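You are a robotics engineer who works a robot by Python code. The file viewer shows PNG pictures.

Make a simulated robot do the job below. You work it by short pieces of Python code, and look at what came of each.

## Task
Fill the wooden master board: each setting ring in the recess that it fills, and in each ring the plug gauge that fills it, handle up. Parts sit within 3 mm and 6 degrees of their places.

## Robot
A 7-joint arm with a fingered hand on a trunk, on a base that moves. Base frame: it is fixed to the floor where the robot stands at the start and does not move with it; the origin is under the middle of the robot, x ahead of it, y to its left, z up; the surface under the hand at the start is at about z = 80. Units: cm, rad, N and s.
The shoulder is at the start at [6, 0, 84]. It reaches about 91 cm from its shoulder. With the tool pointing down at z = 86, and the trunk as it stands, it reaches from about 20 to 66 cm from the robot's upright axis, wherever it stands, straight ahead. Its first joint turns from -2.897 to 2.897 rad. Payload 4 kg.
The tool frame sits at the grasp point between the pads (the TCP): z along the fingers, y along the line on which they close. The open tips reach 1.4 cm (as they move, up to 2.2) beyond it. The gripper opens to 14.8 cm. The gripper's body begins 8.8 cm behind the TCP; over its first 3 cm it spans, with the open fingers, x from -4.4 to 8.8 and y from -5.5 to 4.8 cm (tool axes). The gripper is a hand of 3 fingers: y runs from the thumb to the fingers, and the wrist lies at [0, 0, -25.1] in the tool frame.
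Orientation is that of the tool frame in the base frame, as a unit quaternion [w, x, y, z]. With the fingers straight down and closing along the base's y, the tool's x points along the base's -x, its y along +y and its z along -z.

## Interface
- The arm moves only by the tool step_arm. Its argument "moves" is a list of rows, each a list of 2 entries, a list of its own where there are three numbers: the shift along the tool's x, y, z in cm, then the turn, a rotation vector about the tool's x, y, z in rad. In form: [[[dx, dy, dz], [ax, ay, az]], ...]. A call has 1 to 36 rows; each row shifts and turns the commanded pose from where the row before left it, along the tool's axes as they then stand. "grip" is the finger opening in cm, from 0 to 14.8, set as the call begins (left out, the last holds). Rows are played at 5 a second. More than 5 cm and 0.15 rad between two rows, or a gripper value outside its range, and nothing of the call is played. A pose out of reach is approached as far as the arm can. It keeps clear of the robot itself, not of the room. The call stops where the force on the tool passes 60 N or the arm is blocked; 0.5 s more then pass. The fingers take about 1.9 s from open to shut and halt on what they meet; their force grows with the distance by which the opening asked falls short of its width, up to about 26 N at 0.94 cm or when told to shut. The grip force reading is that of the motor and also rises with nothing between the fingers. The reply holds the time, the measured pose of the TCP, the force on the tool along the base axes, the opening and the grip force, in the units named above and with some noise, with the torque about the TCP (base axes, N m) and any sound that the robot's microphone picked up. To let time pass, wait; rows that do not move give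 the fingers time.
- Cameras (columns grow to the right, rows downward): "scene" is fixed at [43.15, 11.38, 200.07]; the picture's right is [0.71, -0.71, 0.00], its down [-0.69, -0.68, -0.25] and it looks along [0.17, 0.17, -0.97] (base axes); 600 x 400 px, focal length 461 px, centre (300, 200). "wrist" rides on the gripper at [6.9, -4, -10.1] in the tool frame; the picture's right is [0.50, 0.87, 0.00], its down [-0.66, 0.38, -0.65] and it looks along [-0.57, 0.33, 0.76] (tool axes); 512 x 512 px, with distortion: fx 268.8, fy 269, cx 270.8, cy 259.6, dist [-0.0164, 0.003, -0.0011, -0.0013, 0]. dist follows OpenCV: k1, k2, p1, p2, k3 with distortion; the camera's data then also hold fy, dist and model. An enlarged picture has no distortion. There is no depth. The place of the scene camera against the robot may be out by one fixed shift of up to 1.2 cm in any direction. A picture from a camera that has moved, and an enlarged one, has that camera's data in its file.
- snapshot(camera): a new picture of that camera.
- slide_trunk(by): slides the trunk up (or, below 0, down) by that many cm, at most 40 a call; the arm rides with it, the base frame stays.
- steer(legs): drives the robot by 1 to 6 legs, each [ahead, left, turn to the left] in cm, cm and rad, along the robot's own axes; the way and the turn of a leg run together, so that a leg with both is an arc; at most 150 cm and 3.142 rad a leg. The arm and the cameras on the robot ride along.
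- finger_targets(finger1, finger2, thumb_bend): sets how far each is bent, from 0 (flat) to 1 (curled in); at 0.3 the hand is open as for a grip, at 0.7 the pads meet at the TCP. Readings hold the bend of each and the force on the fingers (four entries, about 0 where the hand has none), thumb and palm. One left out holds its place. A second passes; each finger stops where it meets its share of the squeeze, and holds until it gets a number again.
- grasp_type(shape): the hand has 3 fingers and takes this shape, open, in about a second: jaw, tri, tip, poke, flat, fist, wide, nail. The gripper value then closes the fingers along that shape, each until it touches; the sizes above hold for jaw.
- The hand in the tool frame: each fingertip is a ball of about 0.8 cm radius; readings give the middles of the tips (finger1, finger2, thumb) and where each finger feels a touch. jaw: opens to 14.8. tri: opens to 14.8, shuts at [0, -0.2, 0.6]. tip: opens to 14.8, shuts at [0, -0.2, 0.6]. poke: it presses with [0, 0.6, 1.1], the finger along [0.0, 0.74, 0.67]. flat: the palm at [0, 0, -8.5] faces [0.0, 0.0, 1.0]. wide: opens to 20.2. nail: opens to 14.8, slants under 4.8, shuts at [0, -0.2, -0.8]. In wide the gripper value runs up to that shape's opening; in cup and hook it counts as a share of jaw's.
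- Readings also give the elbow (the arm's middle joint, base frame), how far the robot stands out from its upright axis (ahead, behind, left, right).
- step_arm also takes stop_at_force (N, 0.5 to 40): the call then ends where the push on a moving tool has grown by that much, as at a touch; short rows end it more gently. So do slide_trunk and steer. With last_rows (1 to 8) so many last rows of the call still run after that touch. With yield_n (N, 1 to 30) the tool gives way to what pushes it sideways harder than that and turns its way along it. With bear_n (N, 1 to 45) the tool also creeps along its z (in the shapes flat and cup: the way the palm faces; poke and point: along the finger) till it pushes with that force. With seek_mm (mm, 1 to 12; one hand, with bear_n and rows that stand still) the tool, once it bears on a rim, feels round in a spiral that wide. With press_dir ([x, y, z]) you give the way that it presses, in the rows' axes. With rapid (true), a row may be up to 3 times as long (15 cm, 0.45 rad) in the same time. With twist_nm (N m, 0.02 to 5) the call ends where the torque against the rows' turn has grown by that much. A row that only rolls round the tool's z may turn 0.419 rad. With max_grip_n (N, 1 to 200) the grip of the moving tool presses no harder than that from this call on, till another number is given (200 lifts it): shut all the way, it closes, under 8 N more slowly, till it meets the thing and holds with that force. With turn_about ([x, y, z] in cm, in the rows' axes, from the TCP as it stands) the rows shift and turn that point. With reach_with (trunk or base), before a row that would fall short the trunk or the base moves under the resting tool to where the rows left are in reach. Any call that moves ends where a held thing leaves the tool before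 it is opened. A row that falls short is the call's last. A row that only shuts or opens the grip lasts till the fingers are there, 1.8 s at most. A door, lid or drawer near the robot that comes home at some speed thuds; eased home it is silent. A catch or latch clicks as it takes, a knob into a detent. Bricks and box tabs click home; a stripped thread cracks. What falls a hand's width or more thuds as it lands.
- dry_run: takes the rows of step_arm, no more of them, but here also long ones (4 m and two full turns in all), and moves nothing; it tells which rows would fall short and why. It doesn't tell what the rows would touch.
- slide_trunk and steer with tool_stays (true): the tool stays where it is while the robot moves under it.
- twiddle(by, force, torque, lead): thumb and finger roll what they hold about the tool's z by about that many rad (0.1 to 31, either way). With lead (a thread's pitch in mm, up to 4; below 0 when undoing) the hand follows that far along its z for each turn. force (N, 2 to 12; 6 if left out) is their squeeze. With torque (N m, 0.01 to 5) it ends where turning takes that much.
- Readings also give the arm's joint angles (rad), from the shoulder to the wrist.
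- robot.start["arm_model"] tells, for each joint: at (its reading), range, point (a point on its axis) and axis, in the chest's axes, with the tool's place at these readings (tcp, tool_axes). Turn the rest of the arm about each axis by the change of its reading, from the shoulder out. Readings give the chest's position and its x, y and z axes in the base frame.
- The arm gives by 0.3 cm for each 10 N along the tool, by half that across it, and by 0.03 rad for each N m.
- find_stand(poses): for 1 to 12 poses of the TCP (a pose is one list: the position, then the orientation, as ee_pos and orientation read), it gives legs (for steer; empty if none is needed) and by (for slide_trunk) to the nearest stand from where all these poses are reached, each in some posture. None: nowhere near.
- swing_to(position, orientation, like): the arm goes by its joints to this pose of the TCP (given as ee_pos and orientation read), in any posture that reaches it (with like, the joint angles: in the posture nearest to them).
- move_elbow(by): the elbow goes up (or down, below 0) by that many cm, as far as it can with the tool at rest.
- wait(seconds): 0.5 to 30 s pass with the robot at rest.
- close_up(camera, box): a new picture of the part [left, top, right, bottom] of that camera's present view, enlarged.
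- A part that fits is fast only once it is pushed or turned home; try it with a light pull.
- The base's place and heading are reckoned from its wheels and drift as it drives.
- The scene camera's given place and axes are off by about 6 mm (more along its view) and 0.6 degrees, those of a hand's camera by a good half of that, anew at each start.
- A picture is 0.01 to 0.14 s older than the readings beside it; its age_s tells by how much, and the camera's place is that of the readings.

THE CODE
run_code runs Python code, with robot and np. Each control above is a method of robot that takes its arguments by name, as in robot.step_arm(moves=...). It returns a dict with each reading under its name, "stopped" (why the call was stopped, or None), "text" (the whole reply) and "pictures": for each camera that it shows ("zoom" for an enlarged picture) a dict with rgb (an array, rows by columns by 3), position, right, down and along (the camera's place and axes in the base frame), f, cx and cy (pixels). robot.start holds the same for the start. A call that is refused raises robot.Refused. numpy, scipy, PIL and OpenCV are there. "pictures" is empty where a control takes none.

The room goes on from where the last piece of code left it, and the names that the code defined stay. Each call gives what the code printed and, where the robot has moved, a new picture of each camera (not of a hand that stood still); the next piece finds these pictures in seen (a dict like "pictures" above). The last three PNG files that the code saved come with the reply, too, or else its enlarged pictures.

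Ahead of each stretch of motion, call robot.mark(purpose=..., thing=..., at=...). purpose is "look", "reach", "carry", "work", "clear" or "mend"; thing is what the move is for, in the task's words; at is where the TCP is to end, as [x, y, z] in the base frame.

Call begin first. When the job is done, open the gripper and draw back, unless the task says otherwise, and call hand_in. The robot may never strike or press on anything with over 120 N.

Request:
begin()

```text
The code runs in /workdir/runs/start0.
clock: 0.0
ee_pos: [38.27, 6.6, 107.86]
orientation: [0.001, 0.0, 1.0, -0.002]
wrist_force: [0.4, 0.5, 0.4]
wrist_torque: [0.0, -0.01, 0.0]
grip_width: 14.77
grasp_force: 0.0
shape: jaw
bend: [0.3, 0.3, 0.3]
finger forces: [0.0, 0.0, 0.0, 0.0, 0.0, 0.0]
fingertips: [[7.14, 4.08, 0.56], [-7.08, 4.15, 0.59], [-0.02, -8.1, 0.51]]
joint angles: [-0.147, 0.019, 0.059, 1.171, -0.002, 1.951, -1.367]
elbow: [10.27, 0.74, 117.74]
trunk travel left (down, up): [-27.5, 31.5]
robot x, y, heading: [-0.12, -0.08, -0.0]
stands out: [46.6, 28.5, 34.1, 26.1]
chest position: [0.03, -0.03, 83.95]
chest axes: [[1.0, 0.0, 0.0], [0.0, 1.0, -0.0001], [0.0, 0.0001, 1.0]]
at 0 s; pictures: scene, wrist
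```

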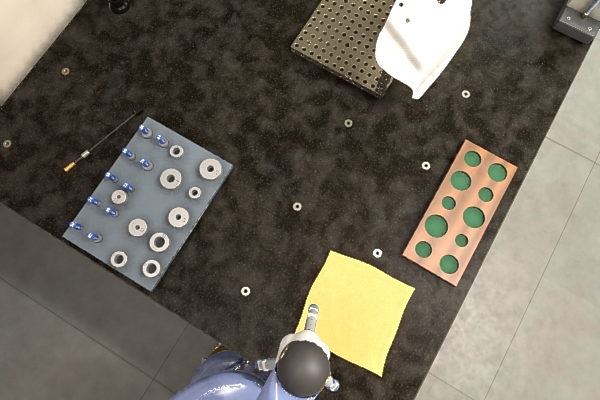

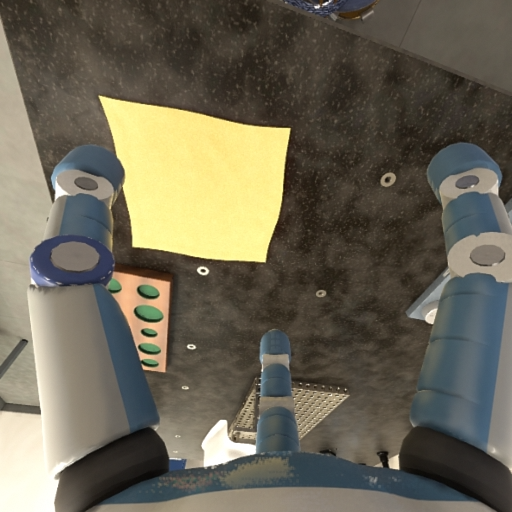

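```python
import numpy as np, json
from PIL import Image
print(robot.start.keys())
for k,v in robot.start.items():
    if k not in('pictures','text'): print(k,v)
for c,p in robot.start['pictures'].items():
    print(c,{k:v for k,v in p.items() if k!='rgb'})
a=robot.close_up(camera='scene',box=[50,105,250,305])
print(a['text'])
z=a['pictures']['zoom']; print(z['rgb'].shape,{k:v for k,v in z.items() if k!='rgb'})
b=robot.close_up(camera='scene',box=[380,130,540,290])
z2=b['pictures']['zoom']; print(z2['rgb'].shape,{k:v for k,v in z2.items() if k!='rgb'})
```

```text
dict_keys(['stopped', 'text', 'clock', 'ee_pos', 'orientation', 'wrist_force', 'wrist_torque', 'grip_width', 'grasp_force', 'shape', 'bend', 'finger forces', 'fingertips', 'joint angles', 'elbow', 'trunk travel left (down, up)', 'robot x, y, heading', 'stands out', 'chest position', 'chest axes', 'pictures', 'arm_model'])
stopped None
clock 0.0
ee_pos [38.27, 6.6, 107.86]
orientation [0.001, 0.0, 1.0, -0.002]
wrist_force [0.4, 0.5, 0.4]
wrist_torque [0.0, -0.01, 0.0]
grip_width 14.77
grasp_force 0.0
shape jaw
bend [0.3, 0.3, 0.3]
finger forces [0.0, 0.0, 0.0, 0.0, 0.0, 0.0]
fingertips [[7.14, 4.08, 0.56], [-7.08, 4.15, 0.59], [-0.02, -8.1, 0.51]]
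joint angles [-0.147, 0.019, 0.059, 1.171, -0.002, 1.951, -1.367]
elbow [10.27, 0.74, 117.74]
trunk travel left (down, up) [-27.5, 31.5]
robot x, y, heading [-0.12, -0.08, -0.0]
stands out [46.6, 28.5, 34.1, 26.1]
chest position [0.03, -0.03, 83.95]
chest axes [[1.0, 0.0, 0.0], [0.0, 1.0, -0.0001], [0.0, 0.0001, 1.0]]
arm_model {'at': [-0.14678, 0.0185, 0.05864, 1.17164, -0.00227, 1.95041, -1.36589], 'range': [[-2.86234, 2.86234], [-1.46608, 2.05949], [-2.56563, 2.56563], [0.03491, 2.56563], [-2.86234, 2.86234], [-2.00713, 2.00713], [-3.00197, 3.00197]], 'point': [[6.0, -0.01, -16.17], [6.0, -0.01, 0.02], [6.18, 0.02, 10.12], [10.19, 0.83, 33.61], [18.27, 2.5, 40.84], [38.26, 6.65, 49.01], [38.27, 6.65, 42.01]], 'axis': [[0.0, 0.0001, -1.0], [-0.1462, 0.9893, 0.0001], [0.0183, 0.0026, 0.9998], [-0.2039, 0.979, 0.0012], [0.909, 0.1888, 0.3715], [-0.203, 0.9792, -0.001], [0.0012, -0.0008, -1.0]], 'slides': [False, False, False, False, False, False, False], 'tcp': [38.29, 6.63, 23.94], 'tool_axes': [[-1.0, 0.0004, -0.0012], [0.0004, 1.0, -0.0008], [0.0012, -0.0008, -1.0]]}
scene {'position': array([ 43.15,  11.38, 200.07]), 'right': array([ 0.7066, -0.7076,  0.    ]), 'down': array([-0.6859, -0.6849, -0.2458]), 'along': array([ 0.1739,  0.1736, -0.9693]), 'f': 460.7, 'cx': 300.0, 'cy': 200.0, 'age_s': 0.097}
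wrist {'position': array([ 31.31,   2.64, 118.04]), 'right': array([-4.996e-01,  8.662e-01, -3.000e-04]), 'down': array([0.6553, 0.3782, 0.6539]), 'along': array([ 0.5665,  0.3265, -0.7566]), 'f': 268.8, 'cx': 270.8, 'cy': 259.6, 'fy': 269.0, 'dist': array([-0.0164,  0.003 , -0.0011, -0.0013,  0.    ]), 'model': 'radial', 'age_s': 0.081}
2.00 times; it has an f, cx and cy of its own
(400, 600, 3) {'position': array([ 43.15,  11.38, 200.07]), 'right': array([ 0.7066, -0.7076,  0.    ]), 'down': array([-0.6859, -0.6849, -0.2458]), 'along': array([ 0.1739,  0.1736, -0.9693]), 'f': 921.3, 'cx': 600.0, 'cy': 190.0, 'age_s': 0.097}
(400, 600, 3) {'position': array([ 43.15,  11.38, 200.07]), 'right': array([ 0.7066, -0.7076,  0.    ]), 'down': array([-0.6859, -0.6849, -0.2458]), 'along': array([ 0.1739,  0.1736, -0.9693]), 'f': 1151.6, 'cx': -100.0, 'cy': 175.0, 'age_s': 0.097}
at 0 s; pictures: 002_zoom.png, 003_zoom.png
```

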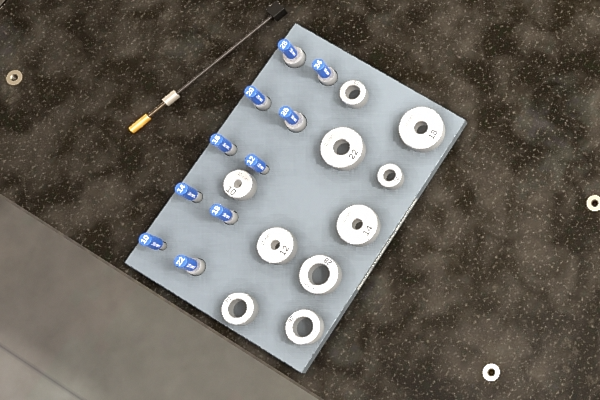

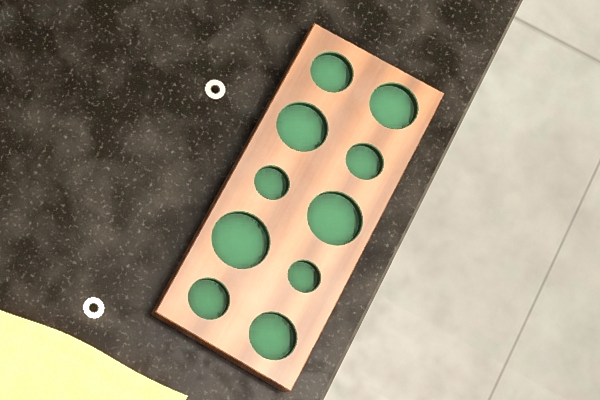

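```python
import cv2, pickle
def zoom(cam,box):
    return robot.close_up(camera=cam,box=box)['pictures']['zoom']
def mosaic(cam,x0,y0,nx,ny,w=99,h=66,n=1):
    # stitch
    rows=[]
    for j in range(ny):
        r=[]
        for i in range(nx):
            ims=[zoom(cam,[x0+i*w,y0+j*h,x0+(i+1)*w,y0+(j+1)*h]) for _ in range(n)]
            if i==0 and j==0: p=dict(ims[0])
            r.append(np.mean([q['rgb'].astype(float) for q in ims],axis=0))
            print(i,j,ims[0]['f'],ims[0]['cx'],ims[0]['cy'])
        rows.append(np.hstack(r))
    p['rgb']=np.vstack(rows).round().astype(np.uint8)
    return p
T=mosaic('scene',50,105,2,3,w=100.5,h=67,n=1)
B=mosaic('scene',392,128,2,3,w=100.5,h=67,n=1)
Image.fromarray(T['rgb']).save('T.png');Image.fromarray(B['rgb']).save('B.png')
```

```text
0 0 2750.2 1492.5 567.2
1 0 2750.2 892.5 567.2
0 1 2750.2 1492.5 167.2
1 1 2750.2 892.5 167.2
0 2 2750.2 1492.5 -232.8
1 2 2750.2 892.5 -232.8
0 0 2750.2 -549.3 429.9
1 0 2750.2 -1149.3 429.9
0 1 2750.2 -549.3 29.9
1 1 2750.2 -1149.3 29.9
0 2 2750.2 -549.3 -370.1
1 2 2750.2 -1149.3 -370.1
at 0 s; pictures: T.png, B.png
```

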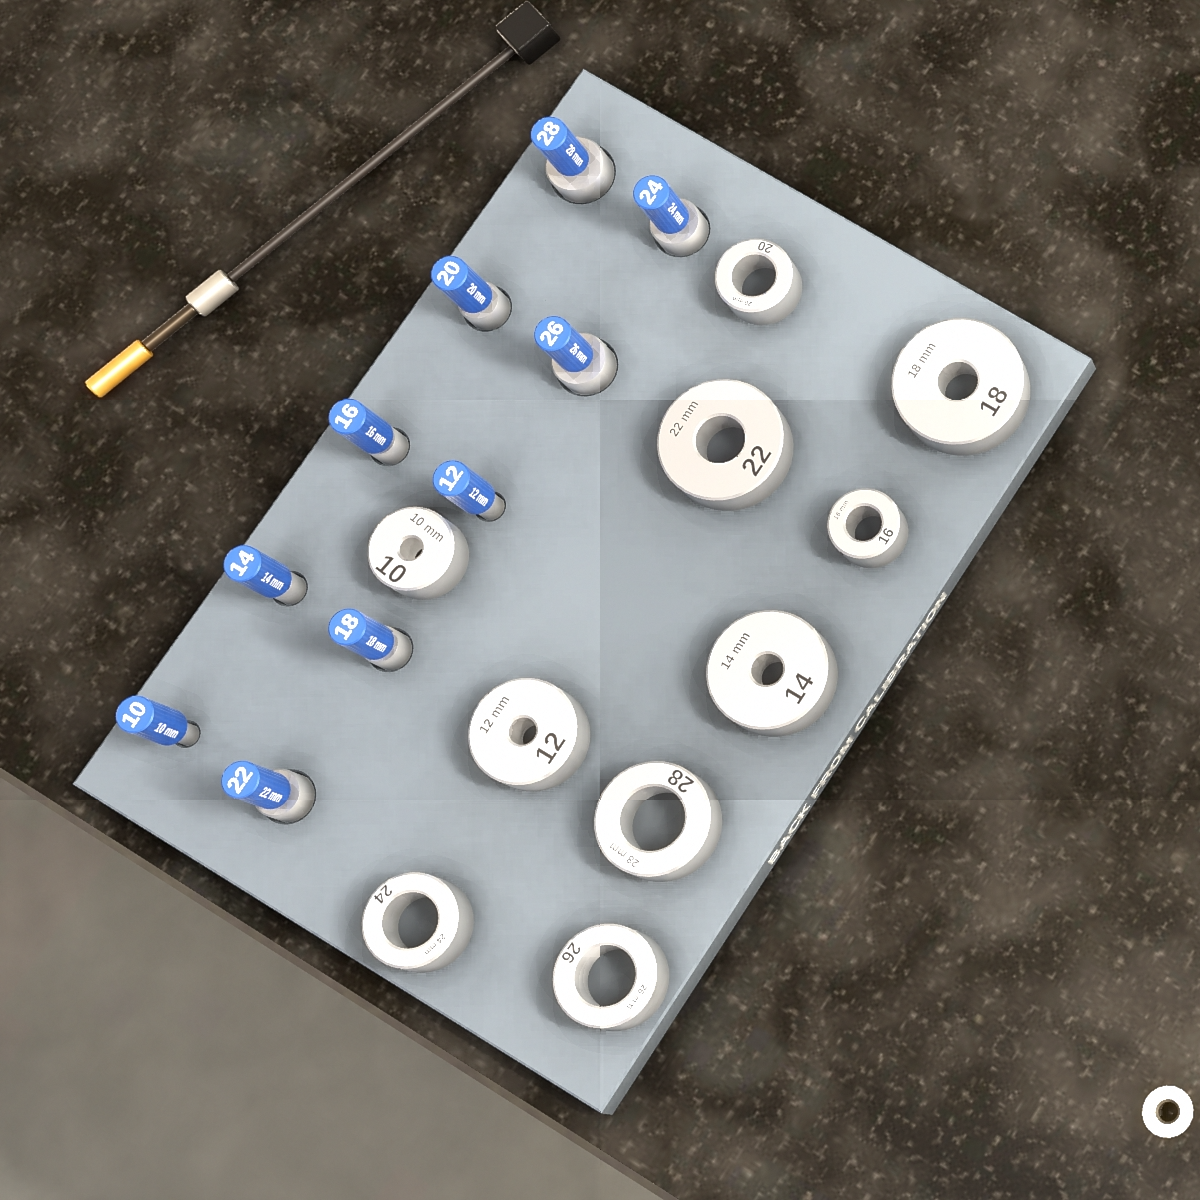

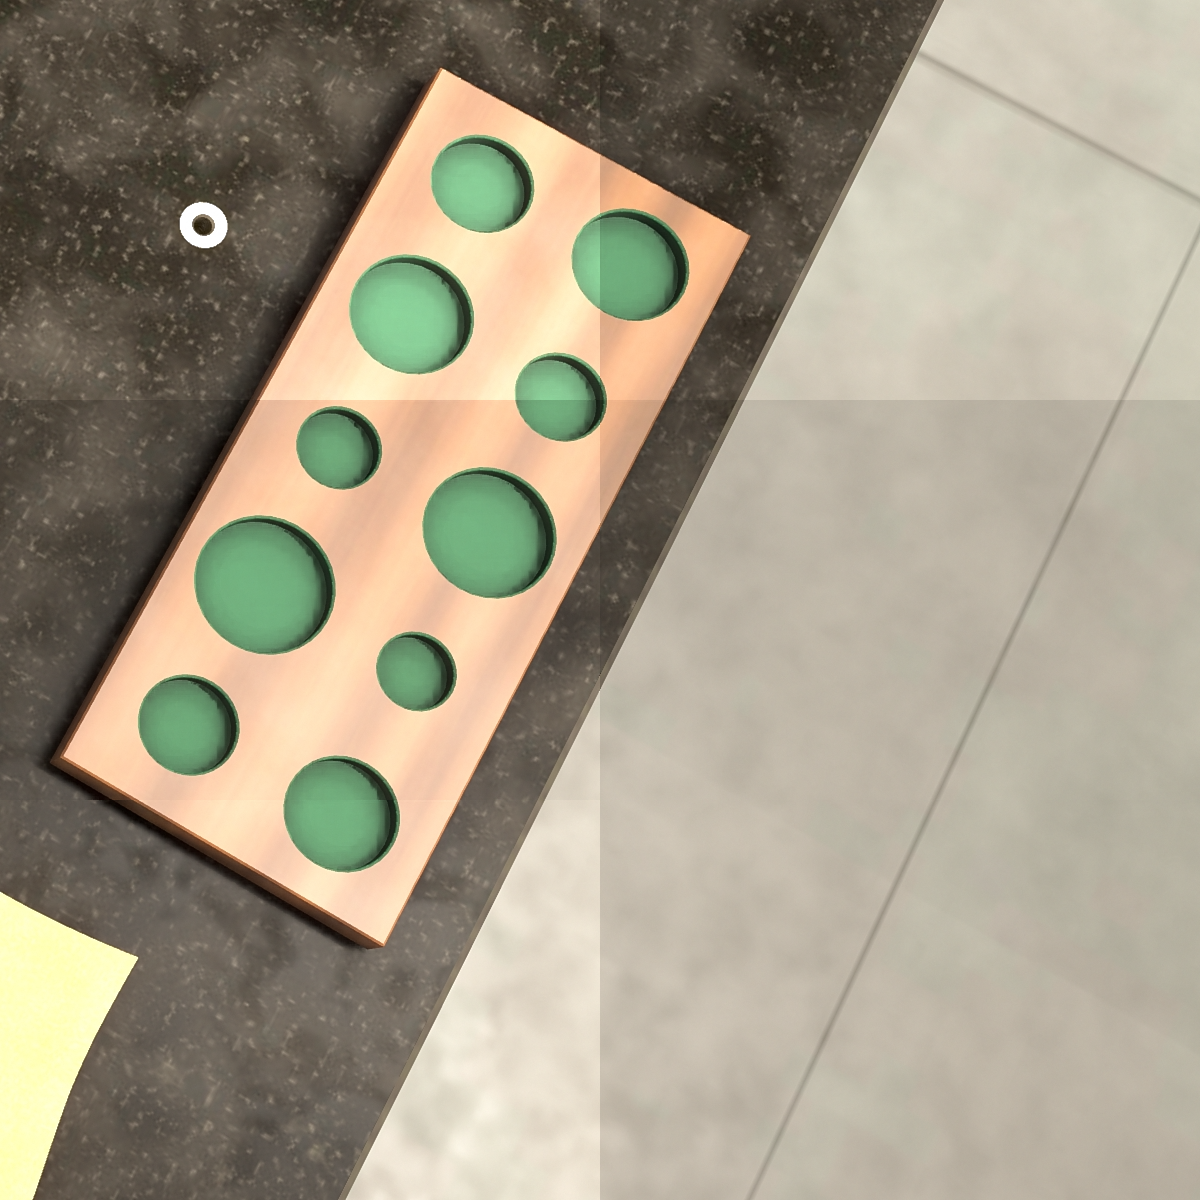

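```python
def ray(p,u,v):
    u=np.asarray(u,float);v=np.asarray(v,float)
    if 'dist' in p and p['dist'] is not None:
        K=np.array([[p['f'],0,p['cx']],[0,p.get('fy',p['f']),p['cy']],[0,0,1]])
        q=cv2.undistortPoints(np.stack([u.ravel(),v.ravel()],-1)[:,None,:],K,np.array(p['dist']))[:,0]
        x=q[:,0].reshape(u.shape);y=q[:,1].reshape(u.shape)
    else:
        x=(u-p['cx'])/p['f'];y=(v-p['cy'])/p.get('fy',p['f'])
    return x[...,None]*np.array(p['right'])+y[...,None]*np.array(p['down'])+np.array(p['along'])
def unp(p,u,v,z):
    d=ray(p,u,v);o=np.array(p['position'])
    return o+d*((z-o[2])/d[...,2])[...,None]
def proj(p,X):
    X=np.asarray(X,float)-np.array(p['position'])
    zc=X@np.array(p['along']);x=X@np.array(p['right'])/zc;y=X@np.array(p['down'])/zc
    if 'dist' in p and p['dist'] is not None:
        k1,k2,p1,p2,k3=p['dist'];r2=x*x+y*y;s=1+k1*r2+k2*r2*r2+k3*r2**3
        x,y=x*s+2*p1*x*y+p2*(r2+2*x*x),y*s+p1*(r2+2*y*y)+2*p2*x*y
    return np.stack([p['f']*x+p['cx'],p.get('fy',p['f'])*y+p['cy']],-1)
rings_px={20:(754,275,40),18:(958,381,66),22:(720,439,62),16:(863,523,36),14:(768,669,61),10:(411,548,43),12:(524,731,56),28:(652,819,58),24:(411,919,49),26:(605,976,52)}
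plug_px={28:(547,133),24:(650,192),20:(448,273),26:(551,333),16:(346,415),12:(450,477),14:(241,562),18:(346,626),10:(134,713),22:(238,778)}
rec_px=[(482,184,51),(630,264,58),(411,314,62),(561,397,45),(339,448,42),(489,532,66),(265,585,70),(416,671,40),(189,725,50),(342,814,58)]
for k,(u,v,r) in rings_px.items():
    c=unp(T,u,v,84); print('ring',k,c.round(2),round(2*np.linalg.norm(unp(T,u+r,v,84)-c),2))
for k,(u,v) in plug_px.items():
    print('plug',k,unp(T,u,v,89).round(2))
for (u,v,r) in rec_px:
    c=unp(B,u,v,82.5); print('rec',c.round(2),round(2*np.linalg.norm(unp(B,u+r,v,82.5)-c),2))
for u,v in [(584,69),(1092,358),(607,1113),(74,784)]: print(unp(T,u,v,82).round(1))
for u,v in [(441,68),(750,236),(384,945),(62,754)]: print(unp(B,u,v,82.5).round(1))
S=robot.start['pictures']['scene']
for u,v in [(0,205),(215,340),(410,400),(600,37),(0,105),(68,0),(330,250),(414,289),(382,376),(416,98),(378,96),(291,48)]: print((u,v),unp(S,u,v,80).round(1))
```

```text
ring 20 [50.17 65.08 84.  ] 3.58
ring 18 [53.26 54.94 84.  ] 5.85
ring 22 [44.05 60.37 84.  ] 5.46
ring 16 [45.94 53.05 84.  ] 3.15
ring 14 [38.69 51.08 84.  ] 5.26
ring 10 [31.25 66.16 84.  ] 3.75
ring 12 [29.49 56.44 84.  ] 4.8
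ring 28 [30.88 49.67 84.  ] 4.94
ring 24 [20.92 53.63 84.  ] 4.13
ring 26 [25.14 46.01 84.  ] 4.36
plug 28 [47.84 74.05 89.  ]
plug 24 [49.21 68.8  89.  ]
plug 20 [40.67 72.11 89.  ]
plug 26 [42.03 66.91 89.  ]
plug 16 [33.54 70.24 89.  ]
plug 12 [34.89 65.03 89.  ]
plug 14 [26.37 68.35 89.  ]
plug 18 [27.73 63.12 89.  ]
plug 10 [19.24 66.42 89.  ]
plug 22 [20.56 61.27 89.  ]
rec [105.23   7.59  82.5 ] 4.6
rec [106.99   0.48  82.5 ] 5.2
rec [98.26  5.91 82.5 ] 5.53
rec [100.01  -1.26  82.5 ] 3.98
rec [91.3   4.18 82.5 ] 3.7
rec [93.04 -2.92 82.5 ] 5.77
rec [84.34  2.47 82.5 ] 6.09
rec [86.08 -4.62 82.5 ] 3.45
rec [77.39  0.77 82.5 ] 4.29
rec [79.13 -6.35 82.5 ] 4.94
[51.4 79.2 82. ]
[58.4 52.2 82. ]
[21.1 42.2 82. ]
[13.9 69.2 82. ]
[108.2  12.5  82.5]
[111.8  -2.5  82.5]
[ 76.2 -11.2  82.5]
[72.6  3.8 82.5]
(0, 205) [ 6.9 88.8 80. ]
(215, 340) [24.2 22.4 80. ]
(410, 400) [ 48.2 -21.3  80. ]
(600, 37) [162.5   5.3  80. ]
(0, 105) [ 24.2 112.8  80. ]
(68, 0) [ 59.3 126.5  80. ]
(330, 250) [60.7 17.8 80. ]
(414, 289) [68.7 -4.4 80. ]
(382, 376) [ 47.4 -12.8  80. ]
(416, 98) [109.3  30.7  80. ]
(378, 96) [102.1  38.8  80. ]
(291, 48) [95.4 67.3 80. ]
at 0 s; pictures: none, as the robot has not moved
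```

```python
import time
q=[0,0,1,0]
for name,ps in dict(tray=[[53.3,55,84],[21,53.6,84],[47.8,74,88],[19.2,66.4,88]],board=[[105,7.6,84],[107,.5,84],[77.4,.8,84],[79,-6.3,84]],both=[[25,46,84],[77.4,.8,84]],near=[[77.4,.8,84]],far=[[107,.5,84]]).items():
    try:
        r=robot.find_stand(poses=[p+q for p in ps]); print(name,r['text'])
    except Exception as e: print(name,e)
z=zoom('scene',[120,280,300,400]); Image.fromarray(z['rgb']).save('a.png')
z=zoom('wrist',[240,0,440,200]); Image.fromarray(z['rgb']).save('b.png'); print(z['rgb'].shape)
z=zoom('wrist',[60,230,220,390]); Image.fromarray(z['rgb']).save('c.png')
```

```text
tray legs: [[22.5, 22.5, 0.0]]
by: 30.0
board legs: [[82.5, -37.5, 0.0]]
by: 0.0
both legs: [[15.0, 0.0, 0.0]]
by: 30.0
near legs: [[22.5, 22.5, 0.0]]
by: 30.0
far legs: [[82.5, -37.5, 0.0]]
by: 0.0
(512, 512, 3)
at 0 s; pictures: scene, wrist, a.png, b.png, c.png
```

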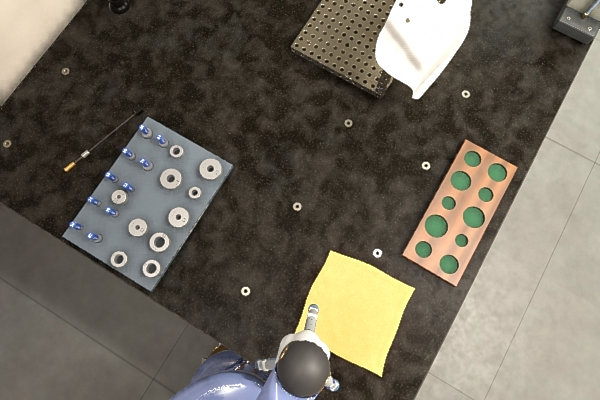

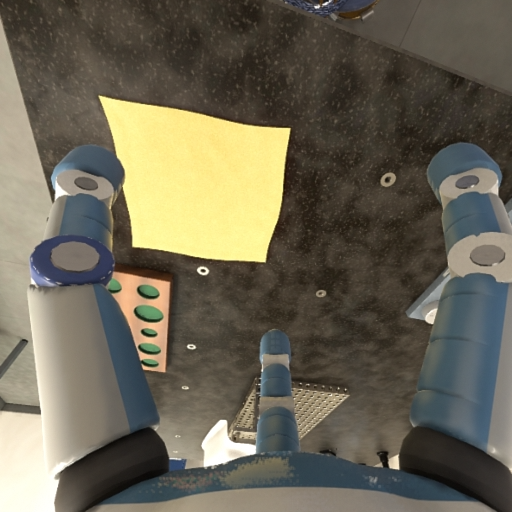

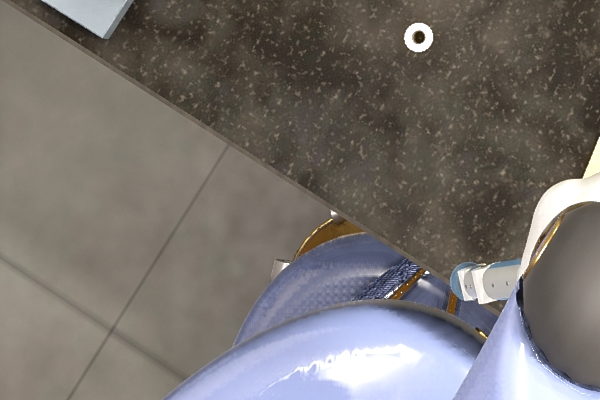

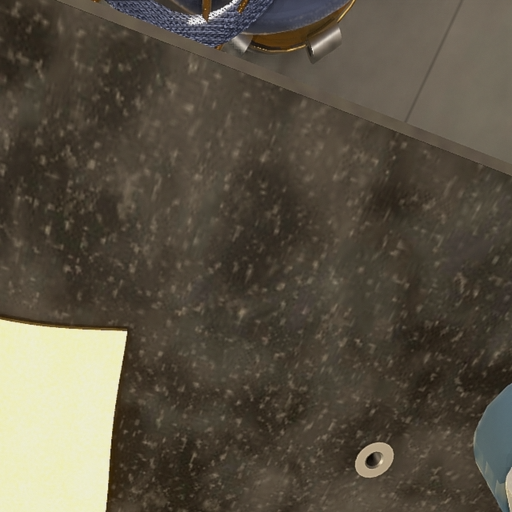

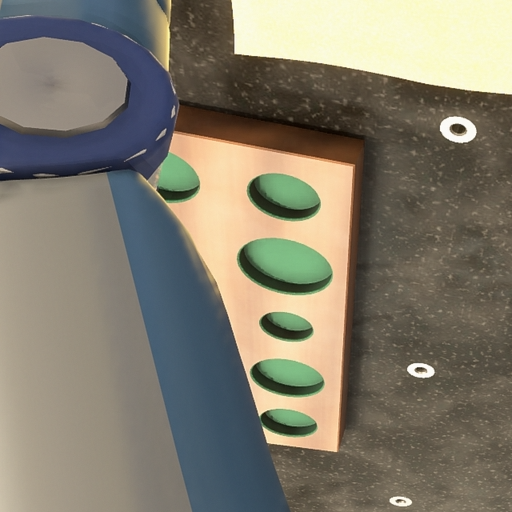

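```python
nU=np.array([0.968,0.252]);nV=np.array([-0.252,0.968])
def fs(ps,qq=[0,0,1,0]):
    t=time.time()
    try:
        r=robot.find_stand(poses=[list(p)+list(qq) for p in ps])
    except Exception as e: print(e);return
    L=r.get('legs')
    s=''
    if L: s='uv %.1f %.1f'%(np.dot(L[0][:2],nU),np.dot(L[0][:2],nV))
    print(ps,r['text'].replace('\n',' '),s,round(time.time()-t,1))
for x in [80,85,90,95,100]: fs([[x,0,84]])
for u in [80,90,100,110]: 
    p=u*nU+40*nV; fs([[round(p[0],1),round(p[1],1),84]])
fs([[53.3,55,84],[107,.5,84]])
fs([[53.3,55,84],[84,2.5,84]])
fs([[25,46,84],[107,.5,84]])
fs([[25,46,84],[93,-3,84]])
fs([[47.8,74,88],[93,-3,88]])
fs([[19,66,88],[77.4,.8,88]])
```

```text
[[80, 0, 84]] legs: [[37.5, -37.5, 0.0]] by: 30.0 uv 26.8 -45.8 0.4
[[85, 0, 84]] legs: [[45.0, -37.5, 0.0]] by: 30.0 uv 34.1 -47.6 0.4
[[90, 0, 84]] legs: [[52.5, -37.5, 0.0]] by: 30.0 uv 41.4 -49.5 0.3
[[95, 0, 84]] legs: [[52.5, -37.5, 0.0]] by: 30.0 uv 41.4 -49.5 0.4
[[100, 0, 84]] legs: [[60.0, -37.5, 0.0]] by: 30.0 uv 48.6 -51.4 0.3
[[np.float64(67.4), np.float64(58.9), 84]] legs: [[22.5, 22.5, 0.0]] by: 30.0 uv 27.5 16.1 0.4
[[np.float64(77.0), np.float64(61.4), 84]] legs: [[22.5, 45.0, 0.0]] by: 30.0 uv 33.1 37.9 0.4
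[[np.float64(86.7), np.float64(63.9), 84]] legs: [[22.5, 52.5, 0.0]] by: 30.0 uv 35.0 45.1 0.6
[[np.float64(96.4), np.float64(66.4), 84]] legs: None by: None  0.6
[[53.3, 55, 84], [107, 0.5, 84]] legs: None by: None  0.3
[[53.3, 55, 84], [84, 2.5, 84]] legs: [[22.5, 22.5, 0.0]] by: 30.0 uv 27.5 16.1 0.3
[[25, 46, 84], [107, 0.5, 84]] legs: None by: None  0.2
[[25, 46, 84], [93, -3, 84]] legs: None by: None  0.3
[[47.8, 74, 88], [93, -3, 88]] legs: None by: None  0.6
[[19, 66, 88], [77.4, 0.8, 88]] legs: [[22.5, 22.5, 0.0]] by: 30.0 uv 27.5 16.1 0.4
at 0 s; pictures: scene, wrist
```

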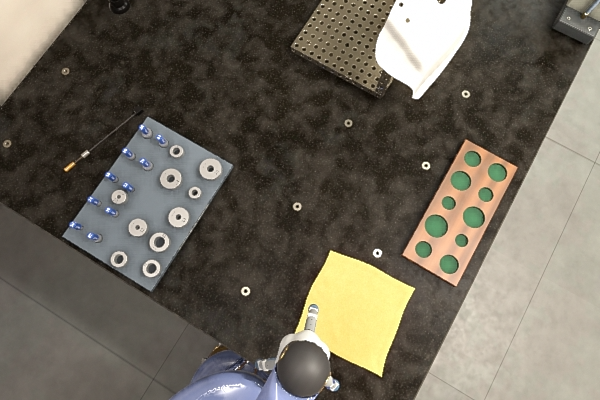

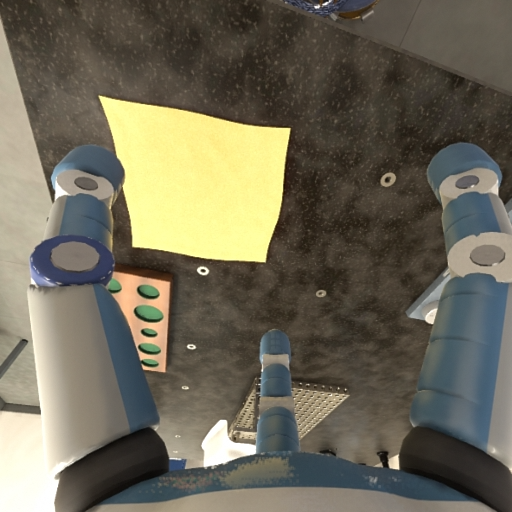

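```python
from scipy.spatial.transform import Rotation as Rot
from scipy.optimize import least_squares, minimize
AM=robot.start['arm_model']
q0=np.array(AM['at']);PT=np.array(AM['point']);AX=np.array(AM['axis']);AX/=np.linalg.norm(AX,axis=1)[:,None];RNG=np.array(AM['range'])
def fk(q,full=False):
    R=np.eye(3);t=np.zeros(3);pts=[]
    for i in range(7):
        pts.append(R@PT[i]+t)
        Ri=Rot.from_rotvec(AX[i]*(q[i]-q0[i])).as_matrix()
        t=R@(PT[i]-Ri@PT[i])+t;R=R@Ri
    p=R@np.array(AM['tcp'])+t;Rt=R@np.array(AM['tool_axes']).T
    return (p,Rt,np.array(pts)) if full else (p,Rt)
for e in [0.035,0.2,0.4,0.6,0.8,1.0,1.17,1.5,2,2.5]:
    q=q0.copy();q[3]=e;p,R,pts=fk(q,True);print(e,np.linalg.norm(pts[5]-pts[1]).round(2))
print(fk(np.zeros(7),True))
t=time.time()
for y in np.arange(52.5,-61,-7.5):
    s=''
    for x in np.arange(7.5,53,7.5):
        sh=np.array([x+6,y]);ps=[[*(sh+60*np.array([np.cos(a),np.sin(a)])),84,0,0,1,0] for a in (-1.9,-0.7,0.7,1.9)]
        r=robot.find_stand(poses=[[float(v) for v in p] for p in ps])
        s+=' %22s'%(str(r['legs'][0])+str(r['by']) if r['legs'] else r['legs'])
    print(y,s)
    if time.time()-t>100:break
```

```text
0.035 66.12
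0.2 66.4
0.4 66.13
0.6 65.21
0.8 63.63
1.0 61.42
1.17 59.06
1.5 53.27
2 41.82
2.5 27.77
(array([ 6.01242496e+00, -1.47116518e-02,  9.10899509e+01]), array([[ 2.75339264e-04, -1.00000036e+00,  8.22550043e-05],
       [ 1.00000075e+00,  2.76283979e-04, -1.83687989e-04],
       [ 1.83345291e-04,  8.27856994e-05,  1.00000102e+00]]), array([[ 6.00000000e+00, -1.00000000e-02, -1.61700000e+01],
       [ 6.00023678e+00, -1.00174089e-02,  1.99999983e-02],
       [ 5.99596606e+00, -6.66531715e-03,  1.01216469e+01],
       [ 9.65287684e+00, -6.17153988e-03,  3.36831261e+01],
       [ 6.00633231e+00, -1.10396321e-02,  4.40296661e+01],
       [ 6.00752019e+00, -1.69459620e-02,  6.60199245e+01],
       [ 6.00539347e+00, -1.30726638e-02,  7.30199302e+01]]))
52.5   [15.0, 52.5, 0.0]30.0  [22.5, 52.5, 0.0]30.0  [22.5, 52.5, 0.0]30.0                   None                   None                   None                   None
45.0   [15.0, 45.0, 0.0]30.0  [22.5, 45.0, 0.0]30.0  [22.5, 45.0, 0.0]30.0                   None                   None                   None                   None
37.5   [15.0, 37.5, 0.0]30.0  [22.5, 37.5, 0.0]30.0  [22.5, 37.5, 0.0]30.0                   None                   None                   None                   None
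30.0   [15.0, 30.0, 0.0]30.0  [22.5, 30.0, 0.0]30.0  [22.5, 30.0, 0.0]30.0  [30.0, 30.0, 0.0]30.0                   None                   None                   None
22.5   [15.0, 22.5, 0.0]30.0  [22.5, 22.5, 0.0]30.0  [22.5, 22.5, 0.0]30.0                   None                   None                   None                   None
15.0   [15.0, 15.0, 0.0]30.0  [15.0, 15.0, 0.0]30.0                   None                   None                   None                   None                   None
7.5    [15.0, 7.5, 0.0]30.0   [15.0, 7.5, 0.0]30.0                   None                   None                   None                   None                   None
0.0    [15.0, 0.0, 0.0]30.0   [15.0, 0.0, 0.0]30.0                   None                   None                   None                   None                   None
-7.5   [15.0, -7.5, 0.0]30.0  [15.0, -7.5, 0.0]30.0                   None                   None                   None                   None                   None
-15.0  [15.0, -15.0, 0.0]30.0 [15.0, -15.0, 0.0]30.0                   None                   None                   None                   None                   None
-22.5  [15.0, -22.5, 0.0]30.0 [22.5, -22.5, 0.0]30.0 [22.5, -22.5, 0.0]30.0                   None                   None                   None                   None
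-30.0  [15.0, -30.0, 0.0]30.0 [22.5, -30.0, 0.0]30.0 [22.5, -30.0, 0.0]30.0                   None                   None                   None                   None
-37.5  [15.0, -37.5, 0.0]30.0 [22.5, -37.5, 0.0]30.0 [30.0, -37.5, 0.0]30.0 [37.5, -37.5, 0.0]30.0 [45.0, -37.5, 0.0]30.0 [52.5, -37.5, 0.0]30.0 [60.0, -37.5, 0.0]30.0
-45.0  [15.0, -45.0, 0.0]20.0 [22.5, -45.0, 0.0]30.0 [30.0, -45.0, 0.0]30.0 [37.5, -45.0, 0.0]30.0 [45.0, -45.0, 0.0]30.0 [52.5, -45.0, 0.0]20.0 [60.0, -45.0, 0.0]20.0
-52.5  [15.0, -52.5, 0.0]20.0 [22.5, -52.5, 0.0]20.0 [30.0, -52.5, 0.0]20.0 [37.5, -52.5, 0.0]20.0 [45.0, -52.5, 0.0]20.0 [52.5, -52.5, 0.0]20.0 [60.0, -52.5, 0.0]20.0
-60.0  [15.0, -60.0, 0.0]20.0 [22.5, -60.0, 0.0]20.0 [30.0, -60.0, 0.0]20.0 [37.5, -60.0, 0.0]20.0 [45.0, -60.0, 0.0]20.0 [52.5, -60.0, 0.0]20.0 [60.0, -60.0, 0.0]20.0
at 0 s; pictures: scene, wrist
```

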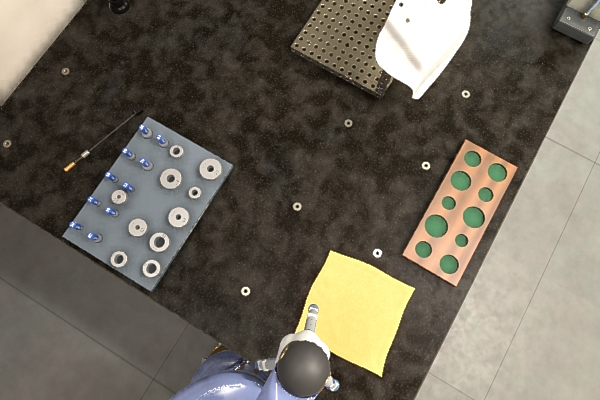

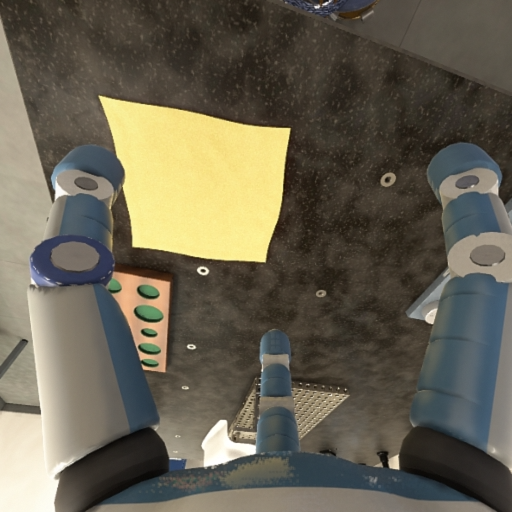

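```python
from scipy.ndimage import map_coordinates, gaussian_filter
def zavg(cam,box,n=4):
    ims=[zoom(cam,box) for _ in range(n)];p=dict(ims[0]);p['rgb']=np.mean([q['rgb'].astype(float) for q in ims],axis=0).round().astype(np.uint8);return p
def crop(p,u,v,w,h,s):
    im=p['rgb'][max(v-h,0):v+h,max(u-w,0):u+w];return cv2.resize(im,None,fx=s,fy=s,interpolation=cv2.INTER_CUBIC)
a=np.hstack([crop(T,600,190,100,100,3),crop(T,165,725,100,100,3)])
b=np.hstack([crop(T,420,540,100,100,3),crop(T,620,985,100,100,3)])
Image.fromarray(np.vstack([a,b])).save('a.png')
a=np.hstack([crop(B,265,585,100,100,3),crop(B,130,745,100,100,3)])
Image.fromarray(a).save('b.png')
```

```text
at 0 s; pictures: a.png, b.png
```

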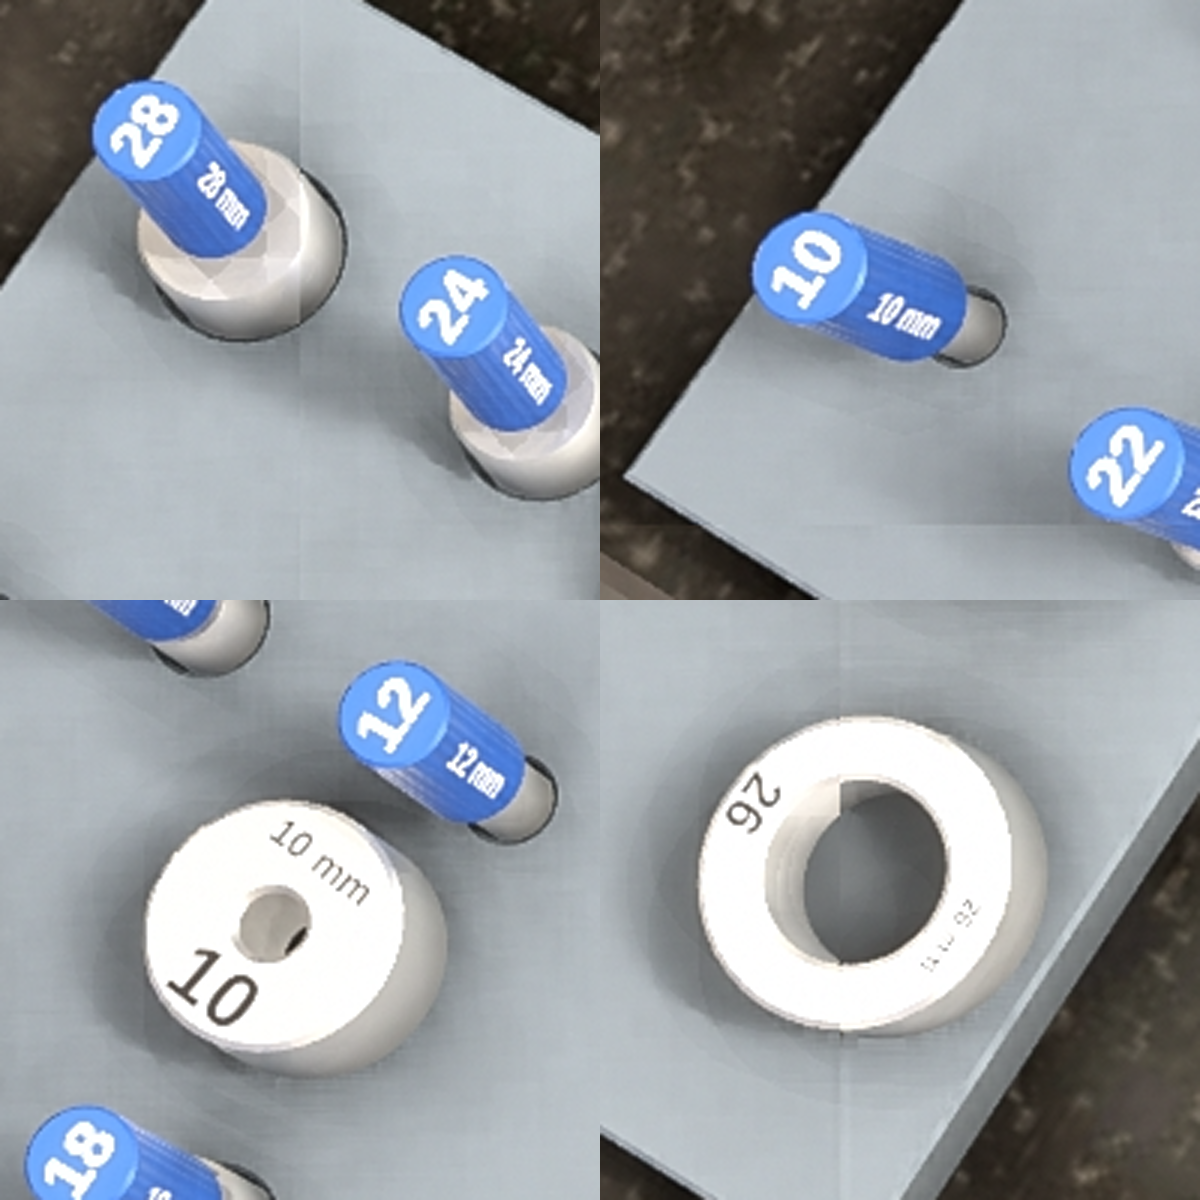

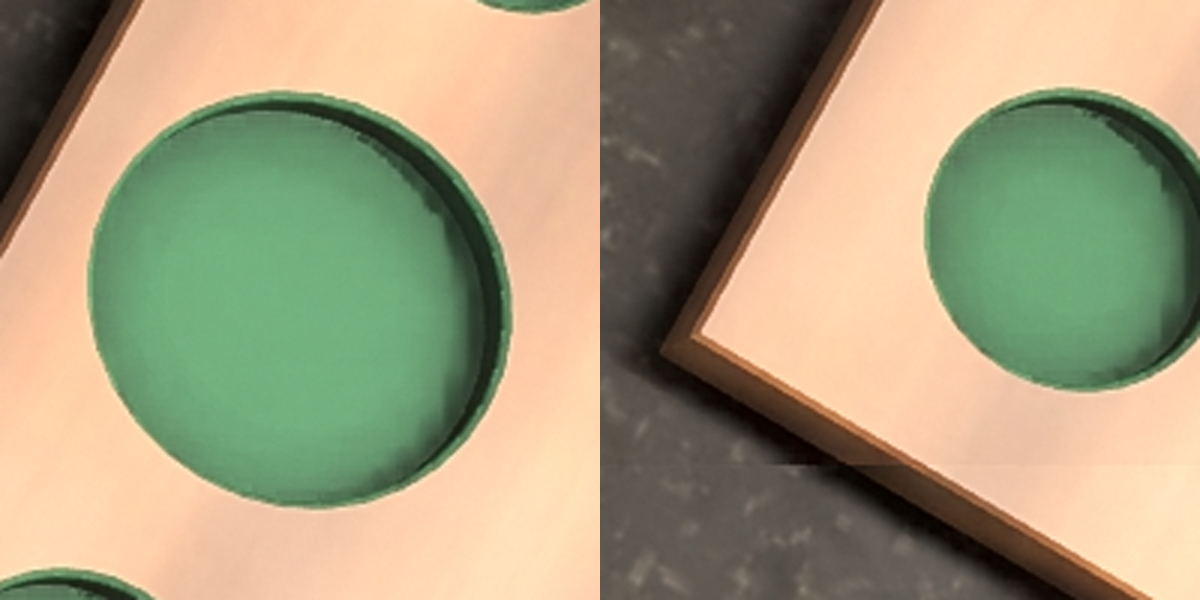

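```python
def height(p,top,bot,zbot):
    b=unp(p,bot[0],bot[1],zbot)
    f=lambda h: proj(p,b+[0,0,h[0]])-np.array(top)
    r=least_squares(f,[2.]);return r.x[0].round(2),np.abs(r.fun).max().round(1),b.round(2)
print('ring10',height(T,(411.7,548.3),(425.7,557),82))
print('ring26',height(T,(520+255/3,885+272/3),(520+292/3,885+279/3),82))
print('plug28',height(T,(500+147/3,90+131/3),(500+252/3,90+256/3),82))
print('plug28 gauge',height(T,(500+220/3,90+220/3),(500+252/3,90+256/3),82))
print('plug10',height(T,(65+209/3,625+267/3),(65+365/3,625+325/3),82))
print('tray',height(T,(1092,358),(1096,368),80),height(T,(606,1109),(611,1114),80))
print('board',height(B,(30+98/3,645+333/3),(30+61/3,645+351/3),80))
print('recess',height(B,(165+511/3,585),(165+485/3,585+4),82))
def circ(c,r,th): return np.stack([c[0]+r*np.cos(th),c[1]+r*np.sin(th),c[2]+0*th],-1)
def edgepts(p,img,c,r,sign,w,n=120,th=None,step=0.25,minmag=2):
    # search along image normal for strongest edge of given sign (outward derivative)
    if th is None: th=np.linspace(0,2*np.pi,n,endpoint=False)
    P=proj(p,circ(c,r,th));P2=proj(p,circ(c,r,th+1e-3));Po=proj(p,circ(c,r*1.01,th))
    t=P2-P;nn=np.stack([t[:,1],-t[:,0]],-1);nn/=np.linalg.norm(nn,axis=1)[:,None]
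    nn*=np.sign(((Po-P)*nn).sum(1))[:,None]
    s=np.arange(-w-1,w+1.01,step)
    Q=P[:,None]+s[None,:,None]*nn[:,None]
    H,W=img.shape[:2]
    ok=(Q[...,0].min(1)>1)&(Q[...,0].max(1)<W-2)&(Q[...,1].min(1)>1)&(Q[...,1].max(1)<H-2)
    if img.ndim==2:
        v=map_coordinates(img,[Q[...,1]-.5,Q[...,0]-.5],order=1);g=np.gradient(v,step,axis=1);g=g*sign if sign else np.abs(g)
    else:
        g=np.sqrt(sum(np.gradient(map_coordinates(img[...,k],[Q[...,1]-.5,Q[...,0]-.5],order=1),step,axis=1)**2 for k in range(img.shape[2])))
    from scipy.ndimage import gaussian_filter1d
    g=gaussian_filter1d(g,2,axis=1)
    k=g.argmax(1);mag=g.max(1);ok&=(k>1)&(k<len(s)-2)&(mag>minmag)
    k=np.clip(k,1,len(s)-2);i=np.arange(len(th))
    a,b,cc=g[i,k-1],g[i,k],g[i,k+1];d=0.5*(a-cc)/np.where(np.abs(a-2*b+cc)>1e-9,a-2*b+cc,1)
    E=P+(s[k]+d*step)[:,None]*nn
    return E[ok],mag[ok],th[ok]
def fitc(p,img,c,r,sign,ws=(8,4,2),fixr=False,minmag=2,th=None):
    c=np.array(c,float)
    for w in ws:
        E,m,t=edgepts(p,img,c,r,sign,w,minmag=minmag,th=th)
        X=unp(p,E[:,0],E[:,1],c[2])[:,:2]
        sc=np.linalg.norm(c-p['position'])/p['f']
        f=lambda x:np.linalg.norm(X-x[:2],axis=1)-(r if fixr else x[2])
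        o=least_squares(f,[c[0],c[1],r],loss='cauchy',f_scale=sc*max(w/6,0.4));c[:2]=o.x[:2]
        if not fixr:r=o.x[2]
    res=f(o.x)
    return c,r,np.median(np.abs(res)),(np.abs(res)<sc).sum(),E
def gray(p): return gaussian_filter(p['rgb'].astype(float).mean(2),0.6)
def rg(p): 
    a=p['rgb'].astype(float);return gaussian_filter(a[...,0]-a[...,1],0.6)
RING={};REC=[]
g=gray(T)
for k,(u,v,r) in rings_px.items():
    c=unp(T,u,v,84.2);R=np.linalg.norm(unp(T,u+r,v,84.2)-c)
    c,R,e,n,_=fitc(T,g,c,R,-1);c2,R2,e2,n2,_=fitc(T,g,c,k/20+.03,1,ws=(4,2))
    RING[k]=dict(c=c,R=R);print(k,c.round(2),round(2*R,2),round(e,3),n,'|',c2.round(2),round(2*R2,2),n2)
g=rg(B)
for (u,v,r) in rec_px:
    c=unp(B,u,v,82.5);R=np.linalg.norm(unp(B,u+r,v,82.5)-c)
    c,R,e,n,_=fitc(B,g,c,R,1);REC.append((c,R));print(c.round(2),round(2*R,2),round(e,3),n)
```

```text
ring10 (np.float64(1.61), np.float64(0.3), array([31.24, 66.32, 82.  ]))
ring26 (np.float64(1.63), np.float64(1.3), array([25.15, 46.17, 82.  ]))
plug28 (np.float64(4.83), np.float64(0.1), array([47.98, 75.19, 82.  ]))
plug28 gauge (np.float64(1.47), np.float64(0.3), array([47.98, 75.19, 82.  ]))
plug10 (np.float64(4.69), np.float64(1.3), array([18.79, 67.55, 82.  ]))
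tray (np.float64(1.44), np.float64(0.4), array([58.51, 52.42, 80.  ])) (np.float64(0.79), np.float64(4.3), array([20.87, 42.54, 80.  ]))
board (np.float64(2.37), np.float64(0.9), array([72.61,  3.76, 80.  ]))
recess (np.float64(1.13), np.float64(0.8), array([86.28,  0.41, 82.  ]))
20 [50.14 64.96 84.2 ] 3.46 0.008 118 | [50.14 64.98 84.2 ] 1.97 120
18 [53.23 54.84 84.2 ] 5.83 0.009 118 | [53.24 54.87 84.2 ] 1.77 120
22 [44.04 60.24 84.2 ] 5.55 0.006 120 | [44.04 60.26 84.2 ] 2.16 120
16 [45.94 52.92 84.2 ] 3.15 0.009 118 | [45.95 52.94 84.2 ] 1.58 119
14 [38.66 50.99 84.2 ] 5.23 0.009 116 | [38.66 51.01 84.2 ] 1.38 115
10 [31.27 66.03 84.2 ] 3.76 0.007 114 | [31.28 66.01 84.2 ] 1.05 73
12 [29.48 56.38 84.2 ] 4.64 0.006 120 | [29.47 56.39 84.2 ] 1.18 120
28 [30.93 49.58 84.2 ] 4.95 0.006 110 | [30.93 49.59 84.2 ] 2.76 113
24 [20.9  53.51 84.2 ] 4.05 0.007 118 | [20.9  53.53 84.2 ] 2.36 120
26 [25.18 45.96 84.2 ] 4.35 0.005 120 | [25.18 45.96 84.2 ] 2.55 113
[105.26   7.6   82.5 ] 4.66 0.005 120
[106.99   0.45  82.5 ] 5.25 0.006 120
[98.28  5.89 82.5 ] 5.55 0.004 120
[100.01  -1.25  82.5 ] 4.06 0.004 120
[91.31  4.19 82.5 ] 3.76 0.003 120
[93.04 -2.94 82.5 ] 5.84 0.005 120
[84.35  2.49 82.5 ] 6.14 0.004 120
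[86.08 -4.64 82.5 ] 3.46 0.003 120
[77.39  0.78 82.5 ] 4.35 0.003 120
[79.12 -6.34 82.5 ] 4.94 0.004 120
at 0 s; pictures: none, as the robot has not moved
```

```python
OD={20:3.5,18:5.9,22:5.6,16:3.2,14:5.3,10:3.8,12:4.7,28:5.0,24:4.1,26:4.4}
RECN=[26,28,14,10,20,22,18,16,24,12]
RC={k:REC[i] for i,k in enumerate(RECN)}
for k in RC: print(k,OD[k],round(2*RC[k][1]-OD[k],3),round(2*RING[k]['R']/OD[k],4))
LOG=[]
def short(r,keys=('clock','stopped','ee_pos','orientation','wrist_force','grip_width','grasp_force','fingertips','joint angles','robot x, y, heading','chest position')):
    print('; '.join('%s %s'%(k,r.get(k)) for k in keys))
W0=robot.start['pictures']['wrist']
robot.mark(purpose='reach',thing='setting ring 18',at=[53.2,55.3,83.0])
r=robot.slide_trunk(by=30,tool_stays=True);print(r['text']);last=r
```

```text
26 4.4 0.255 0.9892
28 5.0 0.251 0.9891
14 5.3 0.249 0.9864
10 3.8 0.256 0.9901
20 3.5 0.262 0.9899
22 5.6 0.237 0.9905
18 5.9 0.239 0.9883
16 3.2 0.26 0.9859
24 4.1 0.251 0.9873
12 4.7 0.239 0.9877
clock: 4.9
ee_pos: [38.21, 6.56, 107.83]
orientation: [0.001, 0.0, 1.0, -0.002]
wrist_force: [-0.3, 0.6, -0.4]
wrist_torque: [0.02, -0.03, 0.0]
grip_width: 14.77
grasp_force: 0.0
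shape: jaw
bend: [0.3, 0.3, 0.3]
finger forces: [0.0, 0.0, 0.1, 0.0, 0.0, 0.0]
fingertips: [[7.14, 4.08, 0.56], [-7.08, 4.15, 0.59], [-0.02, -8.1, 0.51]]
joint angles: [-0.164, 0.007, 0.04, 2.143, -0.002, 0.991, -1.365]
elbow: [10.07, 0.9, 147.56]
trunk travel left (down, up): [-57.5, 1.5]
robot x, y, heading: [-0.12, -0.08, -0.0]
stands out: [46.6, 28.5, 34.1, 26.1]
chest position: [-0.05, 0.1, 113.89]
chest axes: [[1.0, 0.0, -0.0001], [0.0, 1.0, -0.0001], [0.0001, 0.0001, 1.0]]
at 5 s; pictures: scene, wrist
```

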